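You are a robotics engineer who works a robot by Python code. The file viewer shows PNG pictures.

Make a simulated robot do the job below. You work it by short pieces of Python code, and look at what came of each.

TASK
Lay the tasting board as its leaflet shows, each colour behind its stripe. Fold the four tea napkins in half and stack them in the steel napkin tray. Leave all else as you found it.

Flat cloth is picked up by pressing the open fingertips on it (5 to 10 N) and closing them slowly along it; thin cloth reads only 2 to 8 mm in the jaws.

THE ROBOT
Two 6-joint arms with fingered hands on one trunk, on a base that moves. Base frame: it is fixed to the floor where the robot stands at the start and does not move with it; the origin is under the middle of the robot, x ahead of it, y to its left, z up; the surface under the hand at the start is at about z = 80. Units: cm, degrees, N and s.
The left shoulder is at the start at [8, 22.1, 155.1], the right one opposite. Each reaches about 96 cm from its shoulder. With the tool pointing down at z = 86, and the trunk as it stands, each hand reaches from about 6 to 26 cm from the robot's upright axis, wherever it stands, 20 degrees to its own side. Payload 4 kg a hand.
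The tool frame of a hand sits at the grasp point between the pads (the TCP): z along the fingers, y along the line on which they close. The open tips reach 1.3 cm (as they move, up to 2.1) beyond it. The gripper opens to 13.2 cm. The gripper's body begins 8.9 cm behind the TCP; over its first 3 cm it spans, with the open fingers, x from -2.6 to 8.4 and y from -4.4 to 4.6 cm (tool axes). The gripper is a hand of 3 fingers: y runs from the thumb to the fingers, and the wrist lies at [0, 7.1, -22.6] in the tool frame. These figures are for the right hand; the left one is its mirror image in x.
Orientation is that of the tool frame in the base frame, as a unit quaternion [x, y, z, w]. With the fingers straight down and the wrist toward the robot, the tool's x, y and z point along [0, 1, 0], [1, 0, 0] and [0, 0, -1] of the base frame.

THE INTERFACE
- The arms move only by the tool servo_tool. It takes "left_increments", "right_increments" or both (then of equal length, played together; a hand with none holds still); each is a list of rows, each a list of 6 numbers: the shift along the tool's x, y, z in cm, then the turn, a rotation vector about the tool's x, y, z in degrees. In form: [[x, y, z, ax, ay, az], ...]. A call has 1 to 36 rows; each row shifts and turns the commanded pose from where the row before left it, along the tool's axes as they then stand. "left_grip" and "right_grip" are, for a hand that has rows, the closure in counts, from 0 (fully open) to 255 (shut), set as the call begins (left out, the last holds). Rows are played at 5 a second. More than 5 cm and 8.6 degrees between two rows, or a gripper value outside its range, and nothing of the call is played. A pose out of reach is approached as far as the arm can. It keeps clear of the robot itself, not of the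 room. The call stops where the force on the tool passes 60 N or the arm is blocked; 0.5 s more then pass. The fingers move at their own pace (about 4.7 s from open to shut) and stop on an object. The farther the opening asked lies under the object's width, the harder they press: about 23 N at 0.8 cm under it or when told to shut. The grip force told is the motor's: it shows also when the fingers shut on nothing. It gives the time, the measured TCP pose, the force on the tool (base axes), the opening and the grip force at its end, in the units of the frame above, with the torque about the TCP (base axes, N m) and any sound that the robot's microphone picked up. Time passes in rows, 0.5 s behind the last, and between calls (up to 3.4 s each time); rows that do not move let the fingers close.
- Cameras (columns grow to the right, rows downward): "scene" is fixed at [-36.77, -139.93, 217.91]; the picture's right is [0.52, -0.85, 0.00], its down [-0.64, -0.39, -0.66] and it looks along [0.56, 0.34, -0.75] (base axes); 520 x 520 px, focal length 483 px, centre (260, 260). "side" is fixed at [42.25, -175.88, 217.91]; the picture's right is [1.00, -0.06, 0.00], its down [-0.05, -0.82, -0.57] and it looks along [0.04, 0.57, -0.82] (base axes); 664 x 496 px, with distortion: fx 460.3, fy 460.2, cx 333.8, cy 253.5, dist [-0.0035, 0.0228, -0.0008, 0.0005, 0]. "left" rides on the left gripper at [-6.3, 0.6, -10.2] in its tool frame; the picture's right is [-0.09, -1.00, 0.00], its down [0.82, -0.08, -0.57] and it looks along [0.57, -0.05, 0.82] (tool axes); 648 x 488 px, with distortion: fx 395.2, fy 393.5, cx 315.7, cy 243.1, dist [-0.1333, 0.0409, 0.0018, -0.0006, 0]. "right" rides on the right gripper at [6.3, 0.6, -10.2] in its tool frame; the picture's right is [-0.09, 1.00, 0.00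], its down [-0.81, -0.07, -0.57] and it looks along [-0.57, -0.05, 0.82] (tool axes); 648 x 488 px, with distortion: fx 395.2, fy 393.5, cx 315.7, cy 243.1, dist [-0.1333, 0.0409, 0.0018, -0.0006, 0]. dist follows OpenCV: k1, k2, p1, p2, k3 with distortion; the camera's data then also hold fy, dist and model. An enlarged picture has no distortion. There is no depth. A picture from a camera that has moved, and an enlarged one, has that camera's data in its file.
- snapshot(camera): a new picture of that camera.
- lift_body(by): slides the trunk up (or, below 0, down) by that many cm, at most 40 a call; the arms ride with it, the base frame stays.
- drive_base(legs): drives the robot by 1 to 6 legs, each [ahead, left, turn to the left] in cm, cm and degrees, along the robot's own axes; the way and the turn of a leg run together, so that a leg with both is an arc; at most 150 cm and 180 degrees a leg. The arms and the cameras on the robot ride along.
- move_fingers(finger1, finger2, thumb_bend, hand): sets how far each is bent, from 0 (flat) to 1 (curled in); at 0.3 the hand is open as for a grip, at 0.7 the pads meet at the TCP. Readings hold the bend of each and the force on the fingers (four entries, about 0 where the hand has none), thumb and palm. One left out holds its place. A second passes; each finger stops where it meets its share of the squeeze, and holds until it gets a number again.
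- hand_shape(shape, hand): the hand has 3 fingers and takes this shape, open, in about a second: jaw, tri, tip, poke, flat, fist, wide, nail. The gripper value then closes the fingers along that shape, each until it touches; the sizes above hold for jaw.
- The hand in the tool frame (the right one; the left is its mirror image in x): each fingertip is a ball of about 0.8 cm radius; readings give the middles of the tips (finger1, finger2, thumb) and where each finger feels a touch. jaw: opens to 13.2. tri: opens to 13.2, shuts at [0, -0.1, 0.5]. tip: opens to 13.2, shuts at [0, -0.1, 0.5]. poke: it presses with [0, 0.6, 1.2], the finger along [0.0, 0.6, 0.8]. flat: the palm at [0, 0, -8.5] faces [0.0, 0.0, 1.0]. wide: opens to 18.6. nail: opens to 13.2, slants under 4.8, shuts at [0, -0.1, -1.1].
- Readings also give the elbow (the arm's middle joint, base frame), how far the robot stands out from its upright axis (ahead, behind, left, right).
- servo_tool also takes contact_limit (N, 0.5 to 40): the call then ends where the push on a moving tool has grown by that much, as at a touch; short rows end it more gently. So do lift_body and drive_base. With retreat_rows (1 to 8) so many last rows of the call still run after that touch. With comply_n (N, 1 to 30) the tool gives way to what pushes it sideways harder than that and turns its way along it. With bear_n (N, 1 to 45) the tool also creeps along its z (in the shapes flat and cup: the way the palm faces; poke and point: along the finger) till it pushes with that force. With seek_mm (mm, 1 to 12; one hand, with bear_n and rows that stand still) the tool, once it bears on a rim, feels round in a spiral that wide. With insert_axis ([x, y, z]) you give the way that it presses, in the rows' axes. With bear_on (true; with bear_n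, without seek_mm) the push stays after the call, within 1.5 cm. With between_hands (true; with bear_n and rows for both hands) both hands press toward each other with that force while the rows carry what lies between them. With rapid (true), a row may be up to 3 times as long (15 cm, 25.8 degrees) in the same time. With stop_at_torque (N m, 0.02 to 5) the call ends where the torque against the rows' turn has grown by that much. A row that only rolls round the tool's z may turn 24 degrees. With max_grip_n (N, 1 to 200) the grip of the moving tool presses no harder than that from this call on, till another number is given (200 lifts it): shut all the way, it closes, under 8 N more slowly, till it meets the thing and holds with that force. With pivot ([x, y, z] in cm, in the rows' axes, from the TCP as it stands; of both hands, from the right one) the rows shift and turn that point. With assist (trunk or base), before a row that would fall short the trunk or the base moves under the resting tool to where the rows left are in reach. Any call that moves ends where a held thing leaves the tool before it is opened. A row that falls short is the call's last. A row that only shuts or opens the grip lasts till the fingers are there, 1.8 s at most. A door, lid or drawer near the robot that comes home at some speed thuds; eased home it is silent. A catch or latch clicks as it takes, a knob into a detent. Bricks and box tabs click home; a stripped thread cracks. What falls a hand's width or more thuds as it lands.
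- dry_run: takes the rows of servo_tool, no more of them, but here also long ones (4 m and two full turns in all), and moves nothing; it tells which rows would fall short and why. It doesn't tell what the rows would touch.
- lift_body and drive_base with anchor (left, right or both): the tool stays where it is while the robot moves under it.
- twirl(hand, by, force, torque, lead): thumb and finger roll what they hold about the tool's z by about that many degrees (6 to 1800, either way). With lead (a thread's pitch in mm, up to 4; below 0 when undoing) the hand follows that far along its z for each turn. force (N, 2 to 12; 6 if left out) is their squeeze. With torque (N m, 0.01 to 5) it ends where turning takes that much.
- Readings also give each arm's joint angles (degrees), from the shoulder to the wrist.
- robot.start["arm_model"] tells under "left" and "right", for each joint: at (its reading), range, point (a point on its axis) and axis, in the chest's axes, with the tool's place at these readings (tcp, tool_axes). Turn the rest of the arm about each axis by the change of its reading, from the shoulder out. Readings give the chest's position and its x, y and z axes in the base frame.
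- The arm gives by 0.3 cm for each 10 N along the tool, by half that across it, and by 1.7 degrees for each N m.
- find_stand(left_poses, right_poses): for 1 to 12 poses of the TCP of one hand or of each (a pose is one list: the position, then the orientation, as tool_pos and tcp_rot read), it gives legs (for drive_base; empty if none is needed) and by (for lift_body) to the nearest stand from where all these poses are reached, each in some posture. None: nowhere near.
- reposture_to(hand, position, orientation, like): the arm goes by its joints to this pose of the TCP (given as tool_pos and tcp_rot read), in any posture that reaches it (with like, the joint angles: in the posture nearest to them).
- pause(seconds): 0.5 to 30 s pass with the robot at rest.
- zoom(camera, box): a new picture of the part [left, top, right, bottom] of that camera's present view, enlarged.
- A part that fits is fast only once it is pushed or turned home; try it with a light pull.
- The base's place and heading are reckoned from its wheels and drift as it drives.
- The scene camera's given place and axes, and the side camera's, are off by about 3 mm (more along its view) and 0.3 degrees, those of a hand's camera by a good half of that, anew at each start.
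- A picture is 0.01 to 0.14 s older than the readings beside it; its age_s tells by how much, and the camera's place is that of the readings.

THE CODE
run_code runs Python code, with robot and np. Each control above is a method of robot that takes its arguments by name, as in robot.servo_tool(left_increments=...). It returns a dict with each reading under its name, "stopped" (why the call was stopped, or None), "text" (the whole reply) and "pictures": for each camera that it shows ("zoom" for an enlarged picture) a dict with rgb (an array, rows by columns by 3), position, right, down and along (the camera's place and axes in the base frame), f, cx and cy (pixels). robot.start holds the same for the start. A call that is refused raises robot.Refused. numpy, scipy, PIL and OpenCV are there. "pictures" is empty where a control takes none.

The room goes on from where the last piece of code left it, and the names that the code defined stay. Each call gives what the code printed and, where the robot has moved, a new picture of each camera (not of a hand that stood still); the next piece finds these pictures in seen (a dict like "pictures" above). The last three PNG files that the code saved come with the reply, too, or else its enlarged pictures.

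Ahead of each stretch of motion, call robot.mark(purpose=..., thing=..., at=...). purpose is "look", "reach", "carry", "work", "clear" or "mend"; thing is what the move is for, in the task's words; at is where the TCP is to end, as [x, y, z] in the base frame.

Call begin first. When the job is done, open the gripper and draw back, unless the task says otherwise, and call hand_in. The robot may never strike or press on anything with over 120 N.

Request:
begin()

```text
The code runs in /workdir/runs/start0.
time_s: 0.0
left_tool_pos: [60.01, 22.01, 92.23]
left_tcp_rot: [0.707, 0.707, 0.0, -0.001]
left_force: [0.0, 0.0, 0.0]
left_torque: [0.0, 0.0, 0.0]
left_width: 13.18
left_grip_force: 0.1
left_shape: jaw
left_bend: [0.3, 0.3, 0.3]
left_finger forces: [0.0, 0.0, 0.0, 0.0, 0.1, 0.1]
left_fingertips: [[-1.22, 7.41, 0.45], [1.18, 7.45, 0.47], [-0.03, -7.45, 0.38]]
left_joint angles: [0.0, 41.2, 0.0, 30.4, 0.0, -111.5, 0.0]
left_elbow: [35.5, 22.1, 129.4]
right_tool_pos: [39.93, -55.11, 92.28]
right_tcp_rot: [0.707, 0.707, -0.001, 0.001]
right_force: [0.0, 0.0, 0.0]
right_torque: [0.0, 0.0, 0.0]
right_width: 13.18
right_grip_force: 0.1
right_shape: jaw
right_bend: [0.3, 0.3, 0.3]
right_finger forces: [0.0, 0.0, 0.0, 0.0, 0.0, 0.0]
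right_fingertips: [[1.21, 7.38, 0.51], [-1.21, 7.42, 0.52], [-0.03, -7.48, 0.4]]
right_joint angles: [40.4, 21.0, 0.0, 64.6, -27.4, -115.2, -45.6]
right_elbow: [20.9, -33.1, 121.5]
trunk travel left (down, up): [-80.4, 3.6]
robot x, y, heading: [-0.23, 0.08, 0.2]
stands out: [73.0, 29.0, 29.0, 61.0]
chest position: [0.46, -0.13, 155.11]
chest axes: [[1.0, 0.0, -0.0029], [0.0, 1.0, 0.0008], [0.0029, -0.0008, 1.0]]
at 0 s; pictures: scene, right, left, side
```

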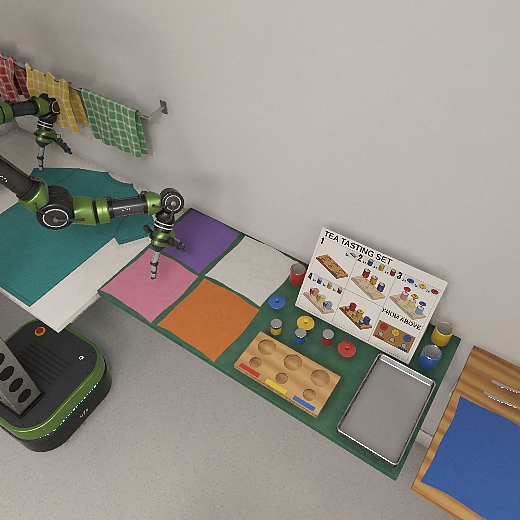

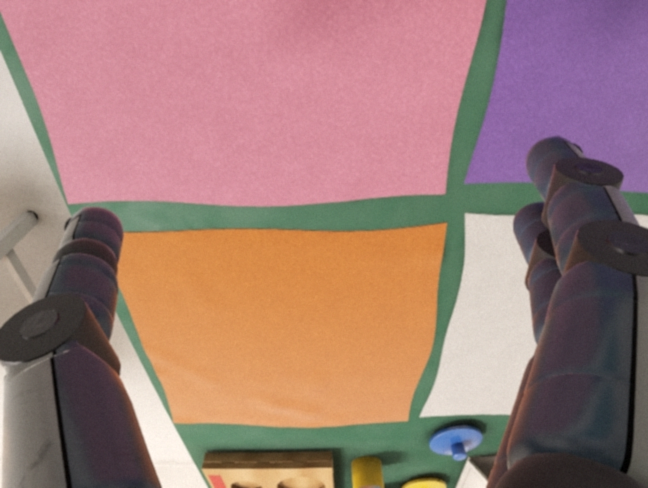

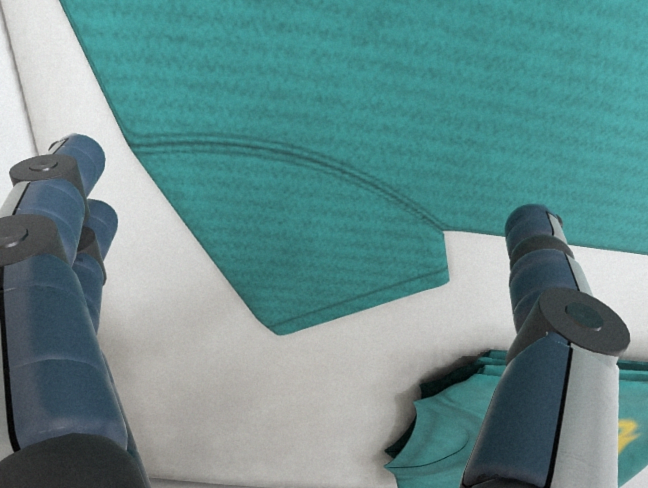

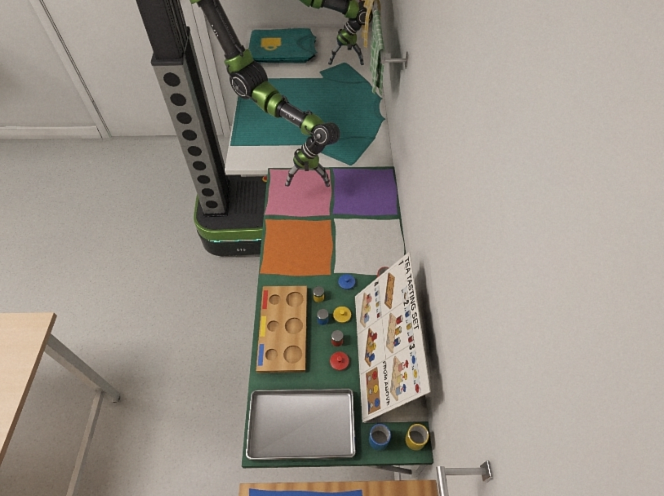

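```python
from PIL import Image
def save(img,name): Image.fromarray(np.asarray(img).astype(np.uint8)).save(name)
print(robot.start.keys())
z=robot.zoom(camera="scene",box=[290,220,455,385])
print(z.keys()); 
p=z['pictures']['zoom']; print({k:v for k,v in p.items() if k!='rgb'}, p['rgb'].shape)
save(p['rgb'],'z1.png')
z=robot.zoom(camera="scene",box=[225,255,385,415]); save(z['pictures']['zoom']['rgb'],'z2.png')
z=robot.zoom(camera="side",box=[240,250,450,470]); save(z['pictures']['zoom']['rgb'],'z3.png')
print(robot.start['arm_model'])
```

```text
dict_keys(['stopped', 'text', 'time_s', 'left_tool_pos', 'left_tcp_rot', 'left_force', 'left_torque', 'left_width', 'left_grip_force', 'left_shape', 'left_bend', 'left_finger forces', 'left_fingertips', 'left_joint angles', 'left_elbow', 'right_tool_pos', 'right_tcp_rot', 'right_force', 'right_torque', 'right_width', 'right_grip_force', 'right_shape', 'right_bend', 'right_finger forces', 'right_fingertips', 'right_joint angles', 'right_elbow', 'trunk travel left (down, up)', 'robot x, y, heading', 'stands out', 'chest position', 'chest axes', 'pictures', 'arm_model'])
dict_keys(['stopped', 'text', '3.15 times; it has an f, cx and cy of its own', 'pictures'])
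{'position': array([ -36.77, -139.93,  217.91]), 'right': array([ 0.5216, -0.8532,  0.    ]), 'down': array([-0.6424, -0.3927, -0.6581]), 'along': array([ 0.5615,  0.3432, -0.7529]), 'f': 1522.2, 'cx': -94.5, 'cy': 126.1, 'age_s': 0.07} (520, 520, 3)
{'left': {'at': [0.0, 41.17, 0.0, 30.38, -0.02, -111.49, -0.01], 'range': [[-107.0, 107.0], [-66.0, 124.0], [0.0, 0.0], [2.0, 147.0], [-164.0, 164.0], [-115.0, 115.0], [-172.0, 172.0]], 'point': [[7.51, 22.22, 10.38], [7.54, 22.21, 0.02], [14.97, 22.21, -8.43], [35.16, 22.19, -25.63], [44.36, 22.19, -32.67], [66.44, 22.19, -39.96], [61.97, 22.18, -45.35]], 'axis': [[-0.0029, 0.0008, 1.0], [0.0001, -1.0, 0.0008], [0.0, 0.0, 0.0], [0.0001, -1.0, 0.0008], [-0.9495, 0.0002, 0.3137], [0.0, -1.0, 0.0006], [0.6397, 0.0004, 0.7686]], 'slides': [False, False, False, False, False, False, False], 'tcp': [59.47, 22.17, -62.55], 'tool_axes': [[0.0002, 1.0, -0.0007], [1.0, -0.0002, 0.0041], [0.0041, -0.0007, -1.0]]}, 'right': {'at': [40.38, 20.98, 0.0, 64.57, -27.44, -115.23, -45.57], 'range': [[-107.0, 107.0], [-66.0, 124.0], [0.0, 0.0], [2.0, 147.0], [-164.0, 164.0], [-115.0, 115.0], [-172.0, 172.0]], 'point': [[7.51, -21.94, 10.42], [7.54, -21.95, 0.05], [10.64, -24.57, -10.44], [20.57, -32.97, -33.55], [28.67, -39.85, -38.16], [46.34, -54.88, -39.89], [41.87, -54.9, -45.28]], 'axis': [[0.0029, -0.0008, -1.0], [-0.6478, -0.7618, -0.0013], [0.0, 0.0, 0.0], [-0.6478, -0.7618, -0.0013], [0.7597, -0.6459, -0.0748], [-0.549, -0.6988, 0.4584], [-0.6389, -0.0026, -0.7692]], 'slides': [False, False, False, False, False, False, False], 'tcp': [39.38, -54.95, -62.49], 'tool_axes': [[-0.0004, 1.0, -0.0031], [1.0, 0.0004, 0.005], [0.005, -0.0031, -1.0]]}}
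at 0 s; pictures: z1.png, z2.png, z3.png
```

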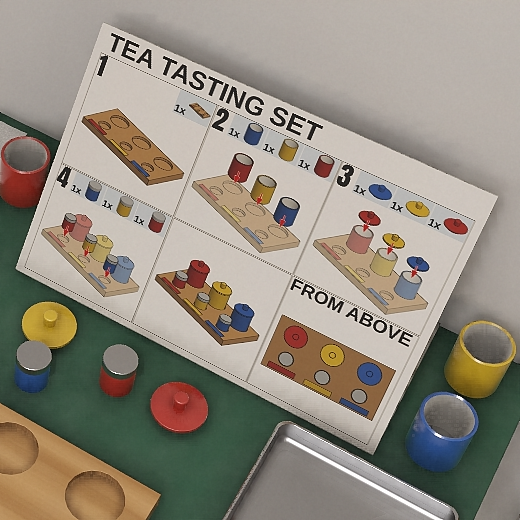

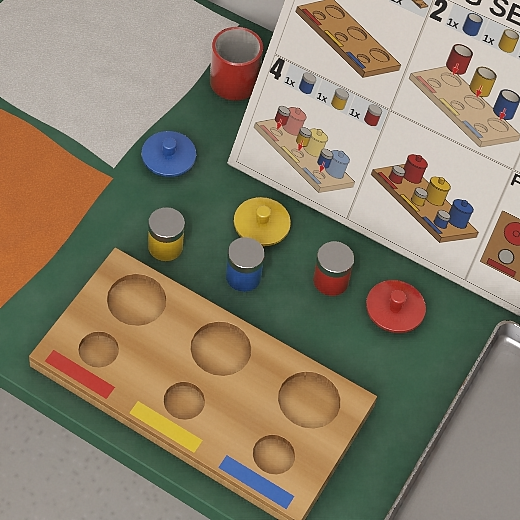

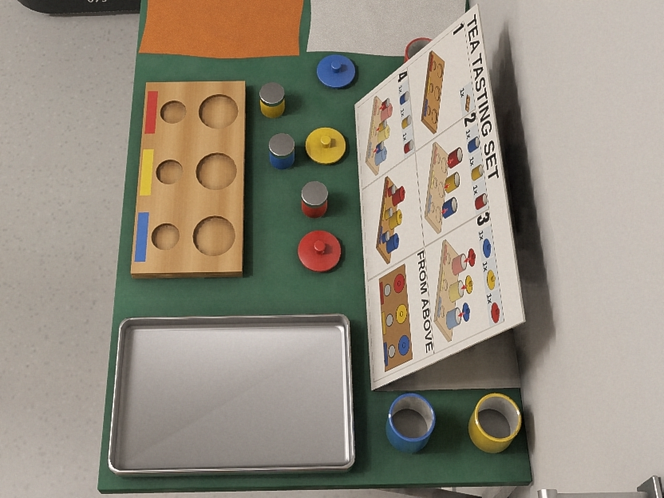

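```python
Z={}
def zm(cam,box,name):
    z=robot.zoom(camera=cam,box=box)['pictures']['zoom']; Z[name]=z
    save(z['rgb'],name+'.png'); return z
zm("scene",[310,222,400,312],'a1')
zm("scene",[365,255,455,345],'a2')
zm("scene",[292,268,382,358],'a3')
```

```text
at 0 s; pictures: a1.png, a2.png, a3.png
```

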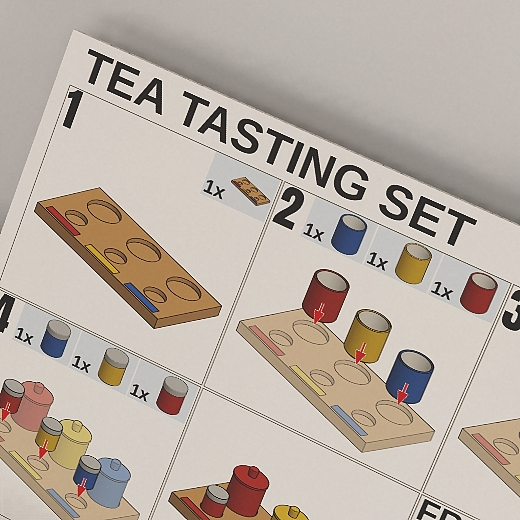

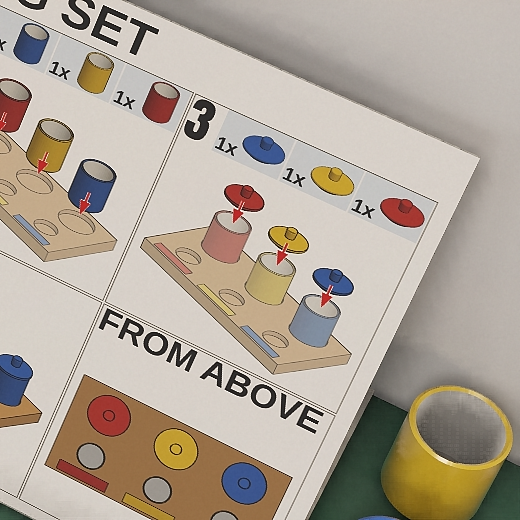

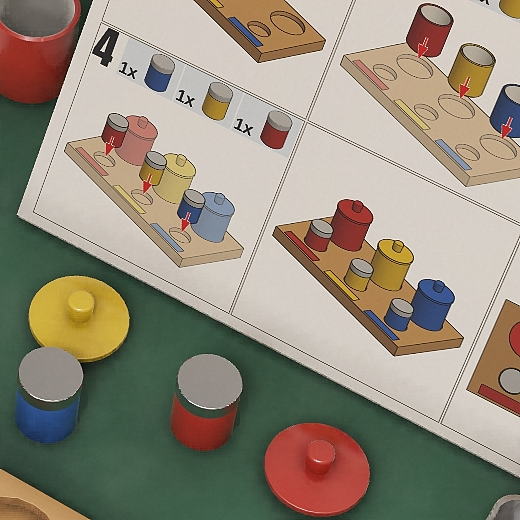

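```python
import cv2
from scipy.spatial.transform import Rotation as Rot
def ray(p,u,v):
    if p.get('dist') is not None:
        K=np.array([[p['f'],0,p['cx']],[0,p.get('fy',p['f']),p['cy']],[0,0,1.]])
        x,y=cv2.undistortPoints(np.array([[[u,v]]],float),K,np.array(p['dist'],float))[0,0]
    else:
        x=(u-p['cx'])/p['f']; y=(v-p['cy'])/p.get('fy',p['f'])
    d=np.array(p['right'])*x+np.array(p['down'])*y+np.array(p['along'])
    return np.array(p['position'],float), d/np.linalg.norm(d)
def onz(p,u,v,z):
    o,d=ray(p,u,v); return o+d*(z-o[2])/d[2]
def tri(*obs):
    A=np.zeros((3,3));b=np.zeros(3);rs=[]
    for p,u,v in obs:
        o,d=ray(p,u,v); M=np.eye(3)-np.outer(d,d); A+=M;b+=M@o; rs.append((o,M))
    X=np.linalg.solve(A,b)
    return X,[round(float(np.linalg.norm(M@(X-o))),2) for o,M in rs]
def proj(p,X):
    X=np.atleast_2d(np.array(X,float))-np.array(p['position'])
    c=np.stack([X@np.array(p['right']),X@np.array(p['down']),X@np.array(p['along'])],1)
    x=c[:,0]/c[:,2];y=c[:,1]/c[:,2]
    if p.get('dist') is not None:
        k1,k2,p1,p2,k3=p['dist']; r2=x*x+y*y; s=1+k1*r2+k2*r2**2+k3*r2**3
        x,y=x*s+2*p1*x*y+p2*(r2+2*x*x), y*s+p1*(r2+2*y*y)+2*p2*x*y
    return np.stack([p['f']*x+p['cx'],p.get('fy',p['f'])*y+p['cy']],1)
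def zm(cam,box,name,up=1,grid=False):
    z=robot.zoom(camera=cam,box=box)['pictures']['zoom']; Z[name]=z
    save(z['rgb'],name+'.png'); return z
np.set_printoptions(precision=2,suppress=True,linewidth=150)
zm("scene",[230,325,345,425],'b1')
zm("side",[240,275,360,380],'b2')
print({k:v for k,v in Z['b2'].items() if k!='rgb'},Z['b2']['rgb'].shape)
print({k:v for k,v in Z['b1'].items() if k!='rgb'},Z['b1']['rgb'].shape)
print({k:v for k,v in robot.start['pictures']['side'].items() if k!='rgb'})
print({k:v for k,v in robot.start['pictures']['right'].items() if k!='rgb'})
```

```text
{'position': array([  42.25, -175.88,  217.91]), 'right': array([ 1.  , -0.06,  0.  ]), 'down': array([-0.05, -0.82, -0.57]), 'along': array([ 0.04,  0.57, -0.82]), 'f': 2181.1, 'cx': 492.4, 'cy': -102.1, 'age_s': 0.075} (498, 664, 3)
{'position': array([ -36.77, -139.93,  217.91]), 'right': array([ 0.52, -0.85,  0.  ]), 'down': array([-0.64, -0.39, -0.66]), 'along': array([ 0.56,  0.34, -0.75]), 'f': 2184.1, 'cx': 135.7, 'cy': -260.0, 'age_s': 0.07} (520, 520, 3)
{'position': array([  42.25, -175.88,  217.91]), 'right': array([ 1.  , -0.06,  0.  ]), 'down': array([-0.05, -0.82, -0.57]), 'along': array([ 0.04,  0.57, -0.82]), 'f': 460.3, 'cx': 333.8, 'cy': 253.5, 'fy': 460.2, 'dist': array([-0.  ,  0.02, -0.  ,  0.  ,  0.  ]), 'model': 'radial', 'age_s': 0.075}
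{'position': array([ 40.61, -48.84, 102.59]), 'right': array([ 1.  , -0.09, -0.  ]), 'down': array([-0.07, -0.81,  0.58]), 'along': array([-0.05, -0.57, -0.82]), 'f': 395.2, 'cx': 315.7, 'cy': 243.1, 'fy': 393.5, 'dist': array([-0.13,  0.04,  0.  , -0.  ,  0.  ]), 'model': 'radial', 'age_s': 0.023}
at 0 s; pictures: b1.png, b2.png
```

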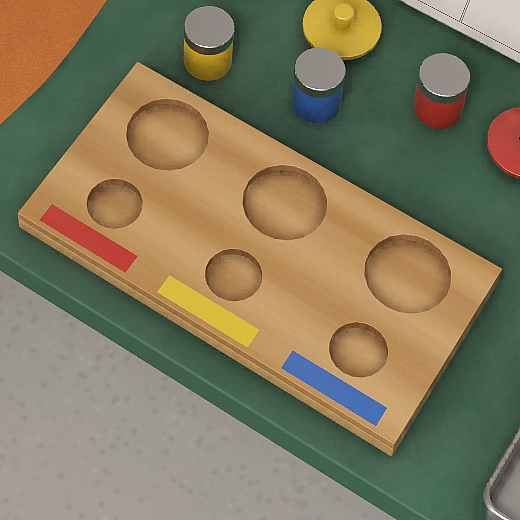

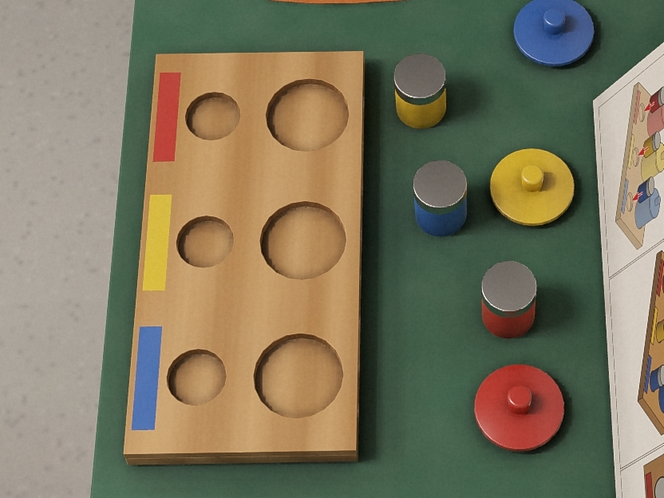

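```python
b1,b2=Z['b1'],Z['b2']
pts={'c_farleft':((138,62),(364,51)),'c_nearleft':((19,214),(156,54)),'c_nearright':((393,443),(124.5,453.5)),'c_farright':((501,269),(357,451)),
'Wr':((167.5,134.5),(307.5,115)),'Wy':((285,202.5),(303,240)),'Wb':((408,273.5),(298.5,375.5)),
'wr':((115,203),(213,116)),'wy':((233.5,274.5),(205,241)),'wb':((358.5,349.5),(196.5,377)),
'tin_y':((209.5,28),(419.5,76)),'tin_b':((320,69.5),(440,184)),'tin_r':((444.5,75.5),(509.5,286)),
'knob_y':((343.5,12),(532.5,173)),
}
for k,(a,b) in pts.items():
    print(k,*tri((b1,*a),(b2,*b)))
zm("scene",[262,255,362,355],'b3')
zm("side",[300,255,410,365],'b4')
```

```text
c_farleft [ 37.89 -94.28  82.57] [0.38, 0.38]
c_nearleft [ 22.93 -93.75  82.78] [0.4, 0.4]
c_nearright [  21.72 -123.38   82.66] [0.27, 0.27]
c_farright [  36.63 -124.04   82.41] [0.27, 0.27]
Wr [ 33.76 -99.28  82.59] [0.34, 0.34]
Wy [  33.33 -109.04   82.66] [0.34, 0.34]
Wb [  32.92 -118.79   82.66] [0.31, 0.31]
wr [ 27.1  -99.01  82.73] [0.33, 0.33]
wy [  26.67 -108.73   82.73] [0.33, 0.33]
wb [  26.25 -118.5    82.71] [0.3, 0.3]
tin_y [ 41.8  -97.97  84.88] [0.38, 0.38]
tin_b [  42.85 -106.52   84.88] [0.35, 0.35]
tin_r [  47.08 -114.33   84.82] [0.35, 0.35]
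knob_y [  49.29 -105.15   83.04] [0.38, 0.38]
at 0 s; pictures: b3.png, b4.png
```

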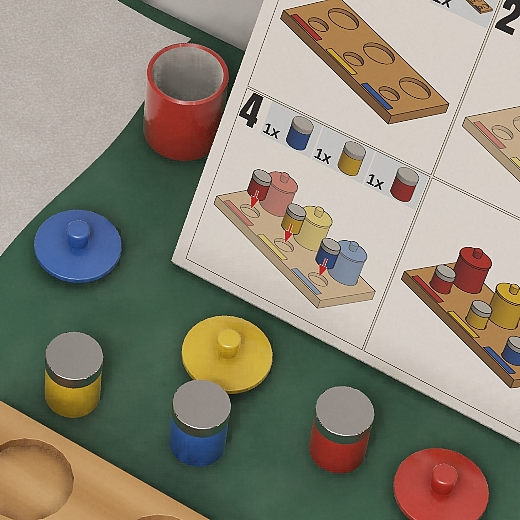

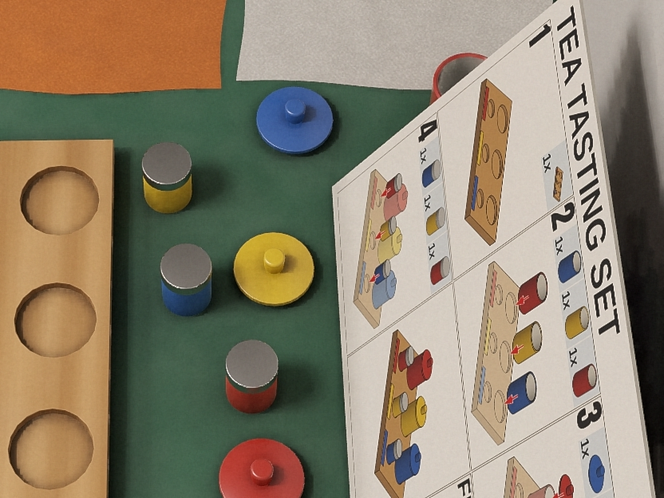

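```python
zm("scene",[385,300,475,390],'c1')
zm("side",[350,390,460,472],'c2')
zm("scene",[95,195,305,375],'c3')
```

```text
at 0 s; pictures: c1.png, c2.png, c3.png
```

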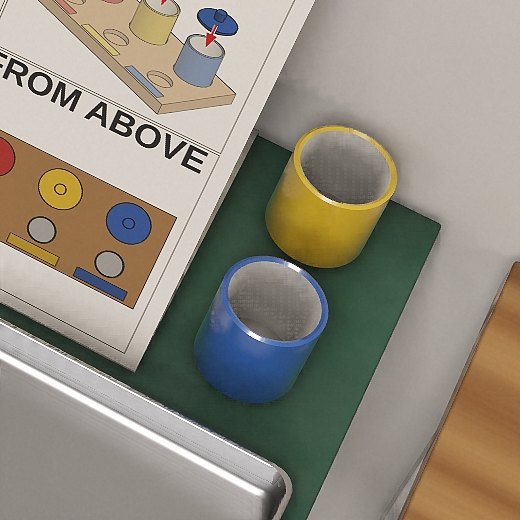

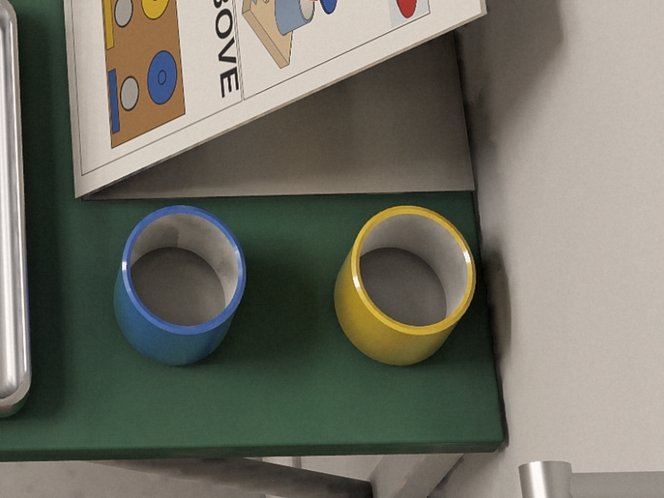

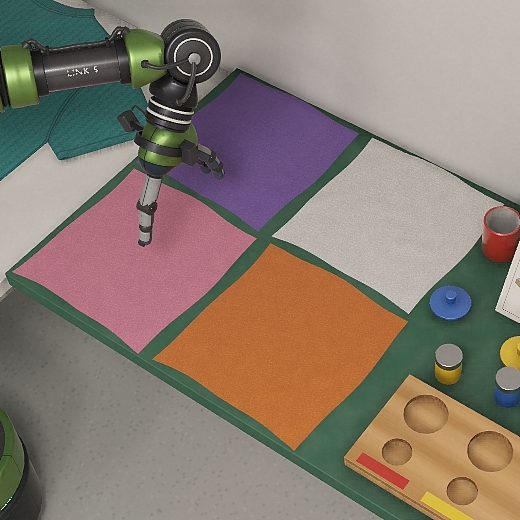

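```python
zm("side",[245,155,415,285],'d1')
zm("side",[235,375,375,475],'d2')
zm("scene",[325,345,445,475],'d3')
```

```text
at 0 s; pictures: d1.png, d2.png, d3.png
```

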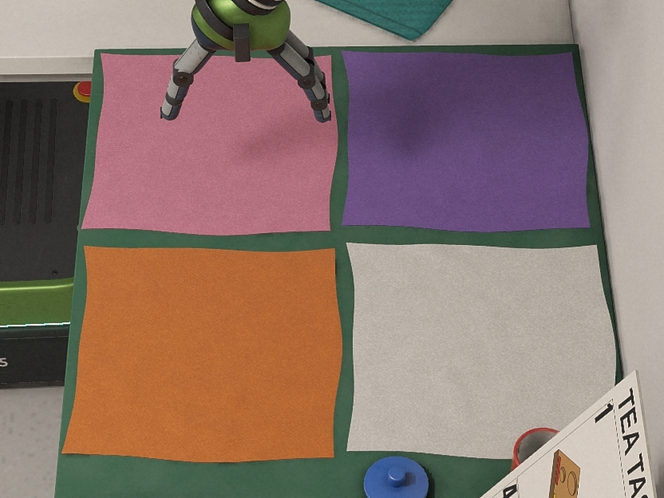

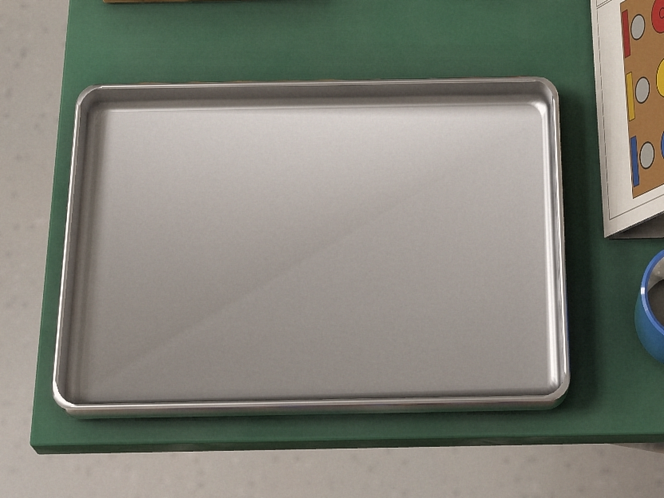

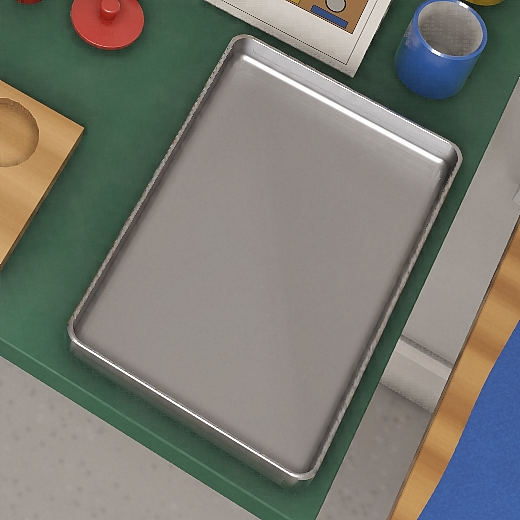

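```python
c1,c2,c3,d1,d2,d3,b3,b4=[Z[k] for k in 'c1 c2 c3 d1 d2 d3 b3 b4'.split()]
zm("side",[340,240,450,430],'e1'); zm("scene",[285,215,460,390],'e2')
L={'cup_y':((c1,345.5,167),(c2,413,270.5)),'cup_b':((c1,275.5,300),(c2,183.5,269.5)),
'knob_b':((b3,78.5,230),(b4,295,107)),'knob_r':((b3,445.5,475),(b4,262,468)),'knob_y':((b3,229,339),(b4,274,257)),
'pink nl':((c3,14,272),(d1,101.5,54.5)),'pink nr':((c3,139,351),(d1,82,228)),'pink fr':((c3,256,237),(d1,330,230)),'pink fl':((c3,134,169),(d1,331,56)),
'or nl':((c3,154,358),(d1,84,246)),'or nr':((c3,296,449),(d1,63,453)),'or fr':((c3,407,322),(d1,334,457)),'or fl':((c3,270,243),(d1,335,249)),
'wh nl':((c3,272,236),(d1,346,242)),'wh nr':((c3,409,313),(d1,346.5,451)),'wh fl':((c3,372,139),(d1,597,245)),
'pu nr':((c3,259,230),(d1,342,224)),'pu fr':((c3,359,133),(d1,589,227)),'pu fl':((c3,240,72),(d1,573,52)),
'table fl':((c3,237,68),(d1,577,44)),'table nl':((c3,6,274),(d1,95,50)),
'table fr':((c1,441,224),(c2,503,441)),'table nr':((d3,320,519),(d2,31,446)),
'leaf br':((c1,135,371),(c2,75,197)),'leaf bl':((b3,172,262),(b4,332,186)),
}
for k,o in L.items(): print(k,*tri(*o))
for u,v in [(85,91),(549,83),(562,398),(60,402)]: print(onz(d2,u,v,83))
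print(onz(b3,187,72,86.7))
r0=robot.start['pictures']['right']
for u,v in [(445,194),(447,223),(465,213),(464,183),(67,204),(408,420),(173,423),(419,416)]: print(onz(r0,u,v,80))
```

```text
cup_y [  67.15 -145.81   86.65] [0.24, 0.24]
cup_b [  56.78 -145.17   86.83] [0.25, 0.25]
knob_b [ 51.79 -92.54  83.02] [0.38, 0.38]
knob_r [  47.28 -121.31   83.11] [0.37, 0.37]
knob_y [  49.27 -105.2    83.03] [0.35, 0.35]
pink nl [ 24.03 -35.49  80.58] [0.45, 0.45]
pink nr [ 22.59 -60.22  81.01] [0.31, 0.31]
pink fr [ 47.54 -61.67  80.57] [0.32, 0.32]
pink fl [ 49.02 -36.89  80.22] [0.45, 0.45]
or nl [ 22.82 -62.62  80.97] [0.37, 0.37]
or nr [ 21.47 -87.15  80.99] [0.36, 0.36]
or fr [ 46.36 -88.65  80.22] [0.37, 0.37]
or fl [ 47.91 -63.92  80.24] [0.34, 0.34]
wh nl [ 49.02 -63.47  80.57] [0.43, 0.43]
wh nr [ 47.56 -88.27  80.62] [0.33, 0.33]
wh fl [ 74.26 -64.93  79.88] [0.5, 0.5]
pu nr [ 48.75 -61.32  80.87] [0.42, 0.42]
pu fr [ 73.71 -62.89  80.48] [0.37, 0.37]
pu fl [ 75.55 -37.75  80.16] [0.37, 0.37]
table fl [ 76.12 -36.67  80.19] [0.44, 0.44]
table nl [ 23.27 -34.55  80.35] [0.48, 0.48]
table fr [  71.25 -151.98   80.24] [0.21, 0.21]
table nr [  18.68 -150.01   82.34] [0.14, 0.14]
leaf br [  52.62 -140.22   80.99] [0.3, 0.3]
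leaf bl [ 54.16 -98.44  80.92] [0.43, 0.43]
[  21.12 -129.68   83.  ]
[  50.06 -130.96   83.  ]
[  49.29 -149.33   83.  ]
[  20.39 -147.76   83.  ]
[ 64.56 -93.8   86.7 ]
[ 47.9  -61.55  80.  ]
[ 48.25 -63.84  80.  ]
[ 49.42 -63.14  80.  ]
[ 49.09 -60.84  80.  ]
[ 22.44 -59.83  80.  ]
[ 46.86 -88.85  80.  ]
[ 21.29 -87.44  80.  ]
[ 48.  -88.2  80. ]
at 0 s; pictures: e1.png, e2.png
```

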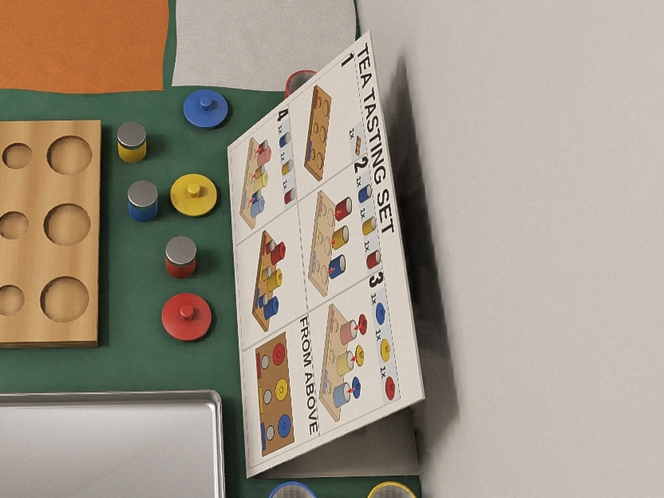

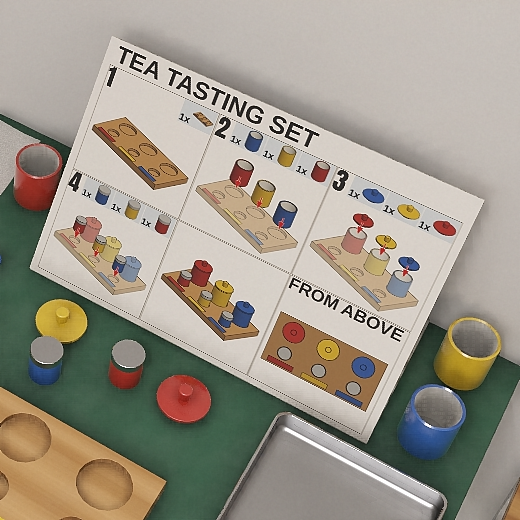

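```python
e1,e2=Z['e1'],Z['e2']
print(tri((e2,113,37),(e1,369,32)),tri((e2,484,200),(e1,425,400)))
S0=robot.start['pictures']
for k in ['scene','side']:
    im=Image.fromarray(S0[k]['rgb']); im=im.resize((im.width*2,im.height*2),Image.LANCZOS); im.save('f_'+k+'.png')
sd=S0['side']
for u,v in [(55,313),(0,490),(0,313)]: print('other table',onz(sd,u,v,75))
for u,v in [(118,400),(80,496),(100,392)]: print('legs',onz(sd,u,v,0))
print(onz(sd,240,482,80),onz(sd,436,480,80))
print(onz(sd,225,174,80),onz(sd,232,95,80))
for u,v in [(198,240),(215,256),(260,256)]: print('base',onz(sd,u,v,10))
```

```text
(array([ 69.25, -99.04, 106.56]), [0.31, 0.31]) (array([  68.04, -140.75,  106.3 ]), [0.18, 0.18])
other table [-49.83 -94.93  75.  ]
other table [ -48.76 -149.9    75.  ]
other table [-68.62 -93.73  75.  ]
legs [ -55.37 -101.29    0.  ]
legs [ -62.68 -141.07    0.  ]
legs [-64.72 -96.87   0.  ]
[  18.12 -153.29   80.  ] [  71.31 -156.06   80.  ]
[  5.46 -35.91  80.  ] [ 4.92 17.26 80.  ]
base [-24.6  -16.04  10.  ]
base [-14.08 -27.69  10.  ]
base [ 10.64 -29.21  10.  ]
at 0 s; pictures: f_scene.png, f_side.png
```

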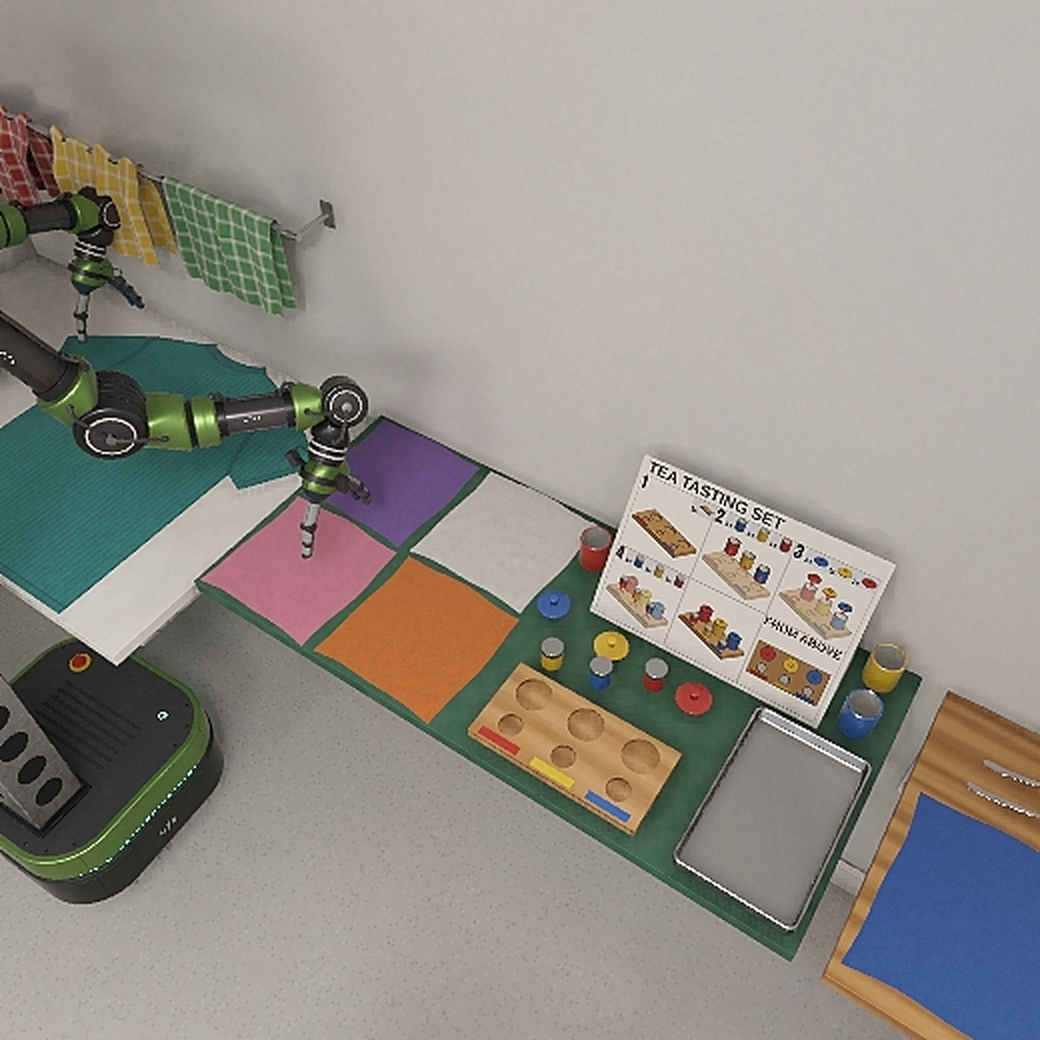

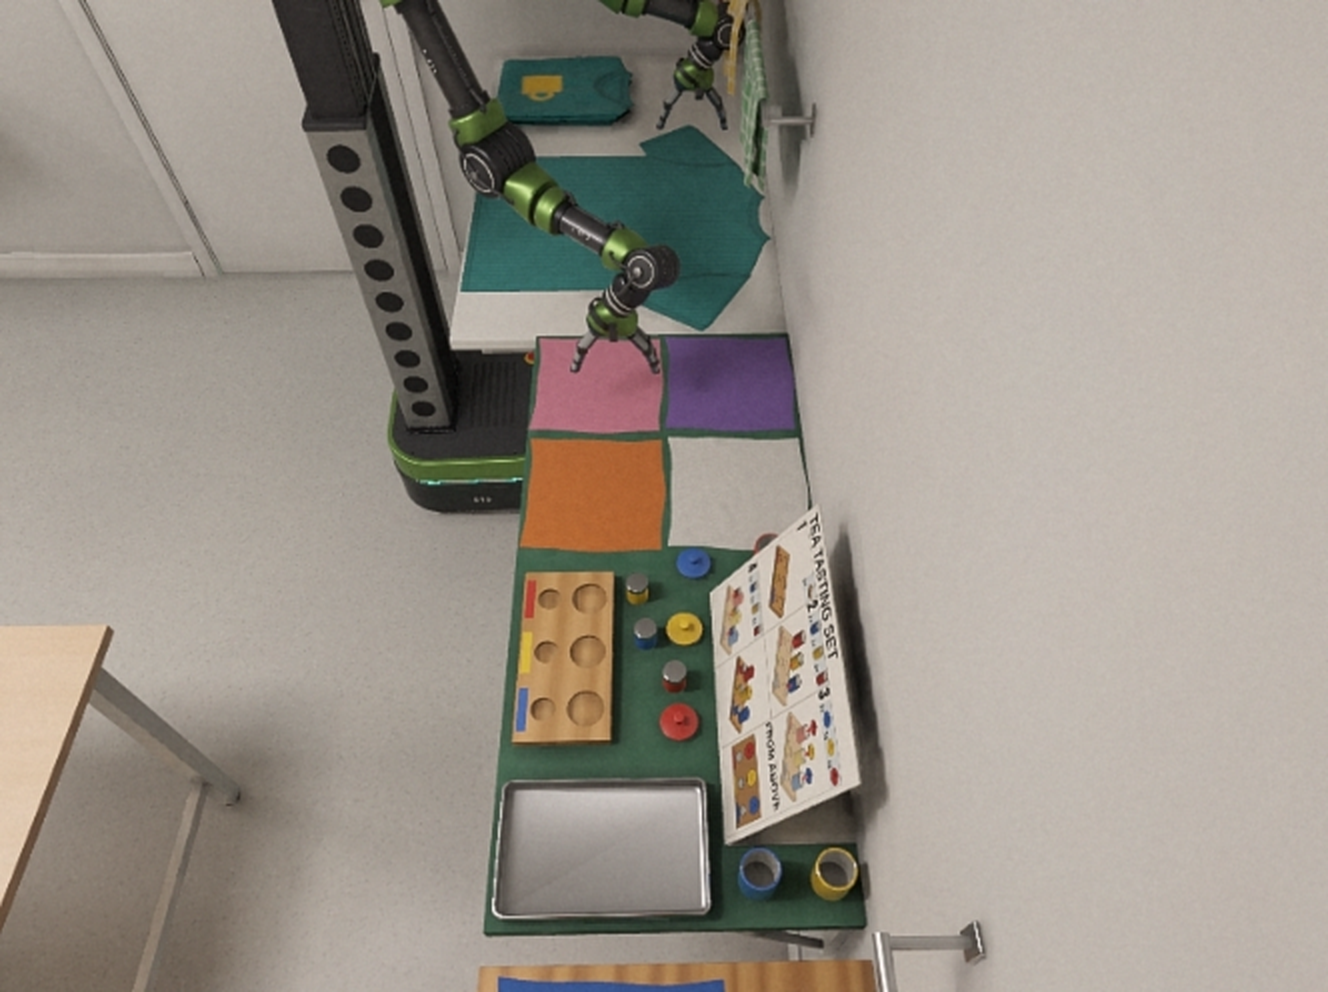

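```python
AM=robot.start['arm_model']
def fk_chest(side,q,links=False):
    m=AM[side]; R=np.eye(3); t=np.zeros(3); P=[]; A=[]
    for i in range(7):
        p=np.array(m['point'][i]); a=np.array(m['axis'][i])
        P.append(R@p+t); A.append(R@a)
        if i==2: continue
        a=a/np.linalg.norm(a)
        th=np.radians(q[i]-m['at'][i]); K=np.array([[0,-a[2],a[1]],[a[2],0,-a[0]],[-a[1],a[0],0]])
        Ri=np.eye(3)+np.sin(th)*K+(1-np.cos(th))*K@K
        t=R@(p-Ri@p)+t; R=R@Ri
    pos=R@np.array(m['tcp'])+t; Rt=R@np.array(m['tool_axes']).T
    return (pos,Rt,np.array(P),np.array(A)) if links else (pos,Rt)
for s in ['left','right']:
    print(s,fk_chest(s,[0,0,0,0,0,0,0],True))
sc=S0['scene']
zm("scene",[140,85,200,145],'g1'); zm("side",[370,35,440,90],'g2'); zm("side",[400,440,510,496],'g3')
```

```text
left (array([ 16.91,  22.14, -93.47]), array([[-0.  ,  0.76,  0.65],
       [ 1.  ,  0.  , -0.  ],
       [-0.  ,  0.65, -0.76]]), array([[  7.51,  22.22,  10.38],
       [  7.54,  22.21,   0.02],
       [  7.57,  22.21, -11.23],
       [ 11.45,  22.18, -37.47],
       [  7.68,  22.17, -48.43],
       [  7.75,  22.16, -71.68],
       [  7.78,  22.15, -78.68]]), array([[-0.,  0.,  1.],
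       [ 0., -1.,  0.],
       [ 0.,  0.,  0.],
       [ 0., -1.,  0.],
       [-0.,  0.,  1.],
       [ 0., -1.,  0.],
       [-0.,  0.,  1.]]))
right (array([ 16.91, -22.02, -93.45]), array([[-0.  ,  0.76,  0.65],
       [ 1.  ,  0.  , -0.  ],
       [-0.  ,  0.65, -0.76]]), array([[  7.51, -21.94,  10.42],
       [  7.54, -21.95,   0.05],
       [  7.58, -21.96, -11.2 ],
       [ 11.45, -21.98, -37.43],
       [  7.68, -21.98, -48.39],
       [  7.76, -22.01, -71.65],
       [  7.78, -22.01, -78.65]]), array([[ 0., -0., -1.],
       [ 0., -1.,  0.],
       [ 0.,  0.,  0.],
       [ 0., -1.,  0.],
       [ 0., -0., -1.],
       [ 0., -1.,  0.],
       [ 0., -0., -1.]]))
at 0 s; pictures: g1.png, g2.png, g3.png
```

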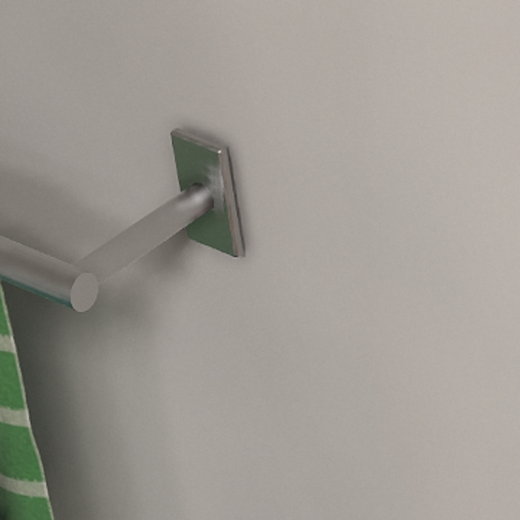

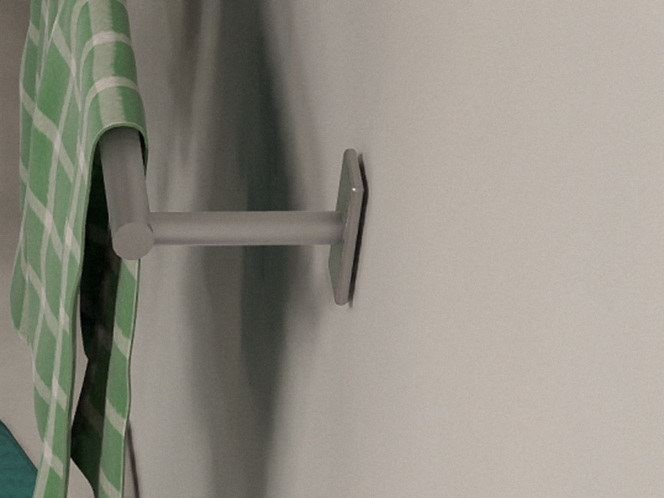

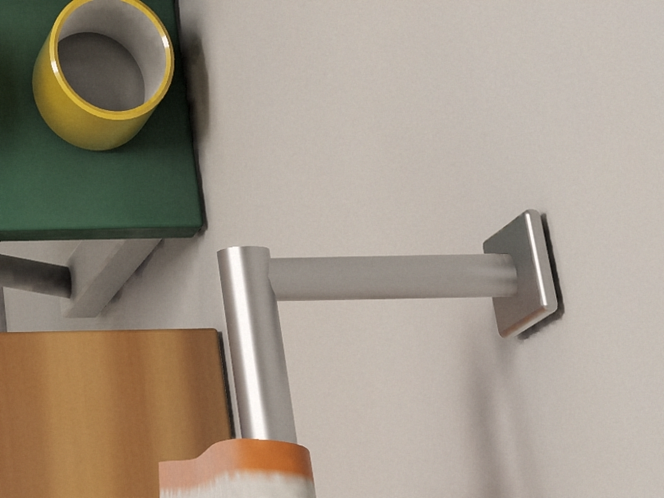

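```python
g1,g2,g3=Z['g1'],Z['g2'],Z['g3']
print('rail end',tri((g1,84,292),(g2,133,240)))
print('bracket',tri((g1,222,151),(g2,357,190)),tri((g1,238,256),(g2,346,303)))
for z in [110,115,120,125,130,135,140]:
    a=onz(g3,243,247,z); b=onz(g3,515,275,z); print(z,a,b, proj(sc,a),proj(sc,b))
# sizes
def circ(p,uvs,z):
    P=np.array([onz(p,u,v,z)[:2] for u,v in uvs]); A=np.c_[2*P,np.ones(len(P))]; s=np.linalg.lstsq(A,(P**2).sum(1),rcond=None)[0]
    return s[:2],np.sqrt(s[2]+s[0]**2+s[1]**2)
print('cup b',circ(c2,[(121,270),(246,268),(185,205.5),(183,334)],86.5))
print('cup y',circ(c2,[(351,268),(476,272),(411,206),(415,335)],86.5))
print('well',circ(b2,[(254,376),(343,375),(300,333),(297,418)],82.3))
print('well s',circ(b2,[(167,378),(226,376),(198,349),(195,405)],82.3))
print('tin',circ(b2,[(482,286),(537,286),(510,261.5),(509,310)],84.6))
print('lid',circ(b2,[(474,406),(565,406),(519,364),(519,448)],81.4))
```

```text
rail end (array([ 68.22, -31.06, 125.05]), [0.46, 0.46])
bracket (array([ 76.44, -31.87, 127.32]), [0.45, 0.45]) (array([ 76.71, -31.54, 122.32]), [0.49, 0.49])
110 [  66.41 -157.77  110.  ] [  75.89 -159.27  110.  ] [[510.61 302.6 ]] [[523.7  281.85]]
115 [  65.29 -158.61  115.  ] [  74.33 -160.04  115.  ] [[520.24 295.72]] [[532.86 275.44]]
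120 [  64.17 -159.45  120.  ] [  72.78 -160.81  120.  ] [[530.61 288.32]] [[542.71 268.54]]
125 [  63.05 -160.29  125.  ] [  71.22 -161.58  125.  ] [[541.79 280.34]] [[553.36 261.08]]
130 [  61.93 -161.12  130.  ] [  69.66 -162.35  130.  ] [[553.88 271.7 ]] [[564.88 253.01]]
135 [  60.81 -161.96  135.  ] [  68.1  -163.12  135.  ] [[567.01 262.32]] [[577.41 244.24]]
140 [  59.69 -162.8   140.  ] [  66.54 -163.89  140.  ] [[581.31 252.11]] [[591.06 234.68]]
cup b (array([  56.92, -144.84]), np.float64(2.814040994462653))
cup y (array([  67.31, -145.51]), np.float64(2.8132570371976082))
well (array([  33.02, -118.3 ]), np.float64(2.947810239820961))
well s (array([  26.31, -118.01]), np.float64(1.9453653025382998))
tin (array([  47.23, -113.84]), np.float64(1.7887651432274125))
lid (array([  47.43, -120.94]), np.float64(2.9463700819397296))
at 0 s; pictures: none, as the robot has not moved
```

```python
zm("scene",[115,180,220,285],'h1'); zm("side",[255,105,375,195],'h2'); zm("scene",[0,80,100,180],'h3')
```

```text
at 0 s; pictures: h1.png, h2.png, h3.png
```

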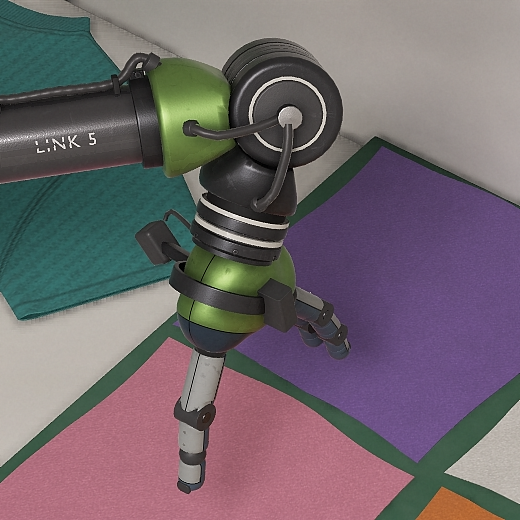

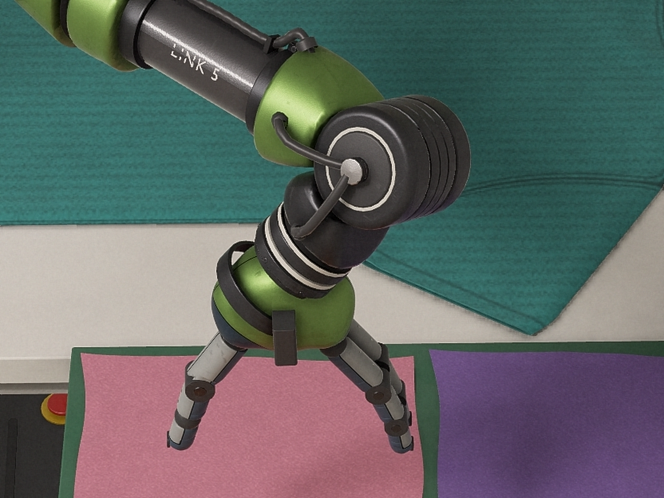

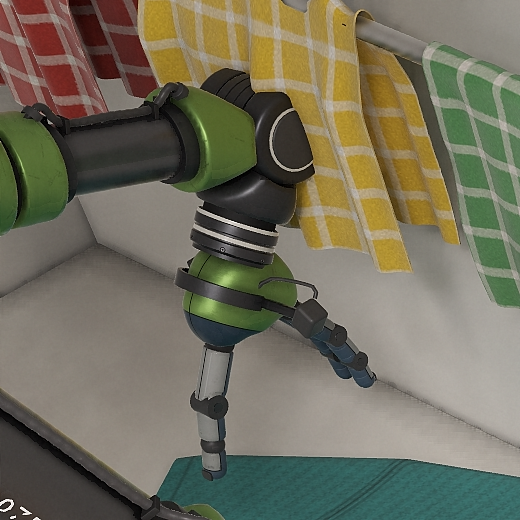

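```python
h1,h2=Z['h1'],Z['h2']
def qR(q): return Rot.from_quat(q).as_matrix()
Rr=qR(robot.start['right_tcp_rot']); pr=np.array(robot.start['right_tool_pos'])
for k,o in {'block top':((h1,275,290),(h2,285,322)),'block bot':((h1,284,330),(h2,286,364)),'wrist cap':((h1,291,118),(h2,351,171)),'thumb tip':((h1,190,482),(h2,181,438)),'thumb knuckle':((h1,206,417),(h2,199,391))}.items():
    X,e=tri(*o); print(k,Rr.T@(X-pr),e)
print(Rr.T@(np.array(S0['right']['position'])-pr))
for p in (h1,h2):
    d=(np.array([41,-55,105])-p['position'])@p['along']; print('cm/px',d/p['f'])
```

```text
block top [ -4.09   0.01 -13.52] [0.37, 0.37]
block bot [ -4.28  -0.12 -10.01] [0.43, 0.43]
wrist cap [ -3.89   4.45 -25.01] [0.41, 0.41]
thumb tip [-0.23 -7.62  0.48] [0.48, 0.48]
thumb knuckle [-1.51 -5.95 -5.27] [0.38, 0.38]
[  6.24   0.68 -10.33]
cm/px 0.06597791480289286
cm/px 0.0634990488906342
at 0 s; pictures: none, as the robot has not moved
```

```python
def Rz(a): a=np.radians(a); return np.array([[np.cos(a),-np.sin(a),0],[np.sin(a),np.cos(a),0],[0,0,1]])
def Ry(a): a=np.radians(a); return np.array([[np.cos(a),0,np.sin(a)],[0,1,0],[-np.sin(a),0,np.cos(a)]])
def Rx(a): a=np.radians(a); return np.array([[1,0,0],[0,np.cos(a),-np.sin(a)],[0,np.sin(a),np.cos(a)]])
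RD=np.array([[0,1,0],[1,0,0],[0,0,-1.]])
def toolR(side,psi,tilt=0,pitch=0):
    # psi: heading of tool y; tilt>0: the body leans away from the camera side (about the closing axis); pitch>0: body leans to +y (wrist side)
    s=1 if side=='right' else -1
    return Rz(psi)@RD@Ry(s*tilt)@Rx(pitch)
RT0=np.array([[0,.7640,.6452],[1,0,0],[0,.6452,-.7640]])
for s in ['left','right']: print(fk_chest(s,[0]*7)[1].round(4).tolist())
WT=np.array([0,7.08,-22.57])
UA=np.array([3.90,-37.48]); FA=np.array([-3.70,-34.21])
LIM=np.array([[-107,107],[-66,124],[0,0],[2,147],[-164,164],[-115,115],[-172,172.]])
def ik(side,pos,R,chest,branch=-1):
    # chest=(x,y,z,heading)
    Rc=Rz(chest[3]); p=Rc.T@(np.array(pos)-np.array(chest[:3])); R=Rc.T@R
    sg=1 if side=='left' else -1
    W=p+R@WT-np.array([7.54,22.21 if sg>0 else -21.95,0.03])
    az=np.degrees(np.arctan2(W[1],W[0])); r=np.hypot(W[0],W[1])
    if abs(az)>107: az=az-np.sign(az)*180; r=-r
    D=np.hypot(r,W[2]); a=np.linalg.norm(UA); b=np.linalg.norm(FA)
    c=(D*D-a*a-b*b)/(2*a*b)
    if abs(c)>1: return None
    bend=np.arccos(c); ua0=np.arctan2(UA[0],-UA[1]); fa0=np.arctan2(FA[0],-FA[1])
    q4=bend+ua0-fa0
    q2=np.arctan2(r,-W[2])-np.arctan2(b*np.sin(bend),a+b*np.cos(bend))-ua0
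    q2,q4=np.degrees([q2,q4])
    M=(Rz(az)@Ry(-(q2+q4))).T@R@RT0.T   # = Rz(a5) Ry(-q6) Rz(a7)
    be=np.arccos(np.clip(M[2,2],-1,1))
    if branch<0: a5=np.arctan2(M[1,2],M[0,2]); a7=np.arctan2(M[2,1],-M[2,0]); q6=-be
    else: a5=np.arctan2(-M[1,2],-M[0,2]); a7=np.arctan2(-M[2,1],M[2,0]); q6=be
    q=np.array([sg*az,q2,0,q4,sg*np.degrees(a5),np.degrees(q6),sg*np.degrees(a7)])
    return q
def margin(q):
    if q is None: return -99
    m=np.minimum(q-LIM[:,0],LIM[:,1]-q); m[2]=99; m[3]=min(q[3]-20,147-q[3]); 
    return min(m.min(),abs(q[5])-12)
ch0=(0.46,-0.13,155.11,0)
for s in ['left','right']: print(ik(s,robot.start[s+'_tool_pos'],qR(robot.start[s+'_tcp_rot']),ch0),robot.start[s+'_joint angles'])
print(toolR('right',-90,30), toolR('left',90,30))
```

```text
[[-0.0002, 0.7641, 0.6451], [1.0, 0.0006, -0.0005], [-0.0008, 0.6451, -0.7641]]
[[-0.0001, 0.7641, 0.6451], [1.0, 0.0006, -0.0005], [-0.0008, 0.6451, -0.7641]]
[  -0.1    43.21    0.     25.81    0.   -109.28    0.13] [0.0, 41.2, 0.0, 30.4, 0.0, -111.5, 0.0]
[  40.2    21.48    0.     63.23  -27.42 -114.76  -45.03] [40.4, 21.0, 0.0, 64.6, -27.4, -115.2, -45.6]
[[ 0.87  0.    0.5 ]
 [ 0.   -1.    0.  ]
 [ 0.5   0.   -0.87]] [[-0.87  0.    0.5 ]
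 [ 0.    1.   -0.  ]
 [-0.5   0.   -0.87]]
at 0 s; pictures: none, as the robot has not moved
```

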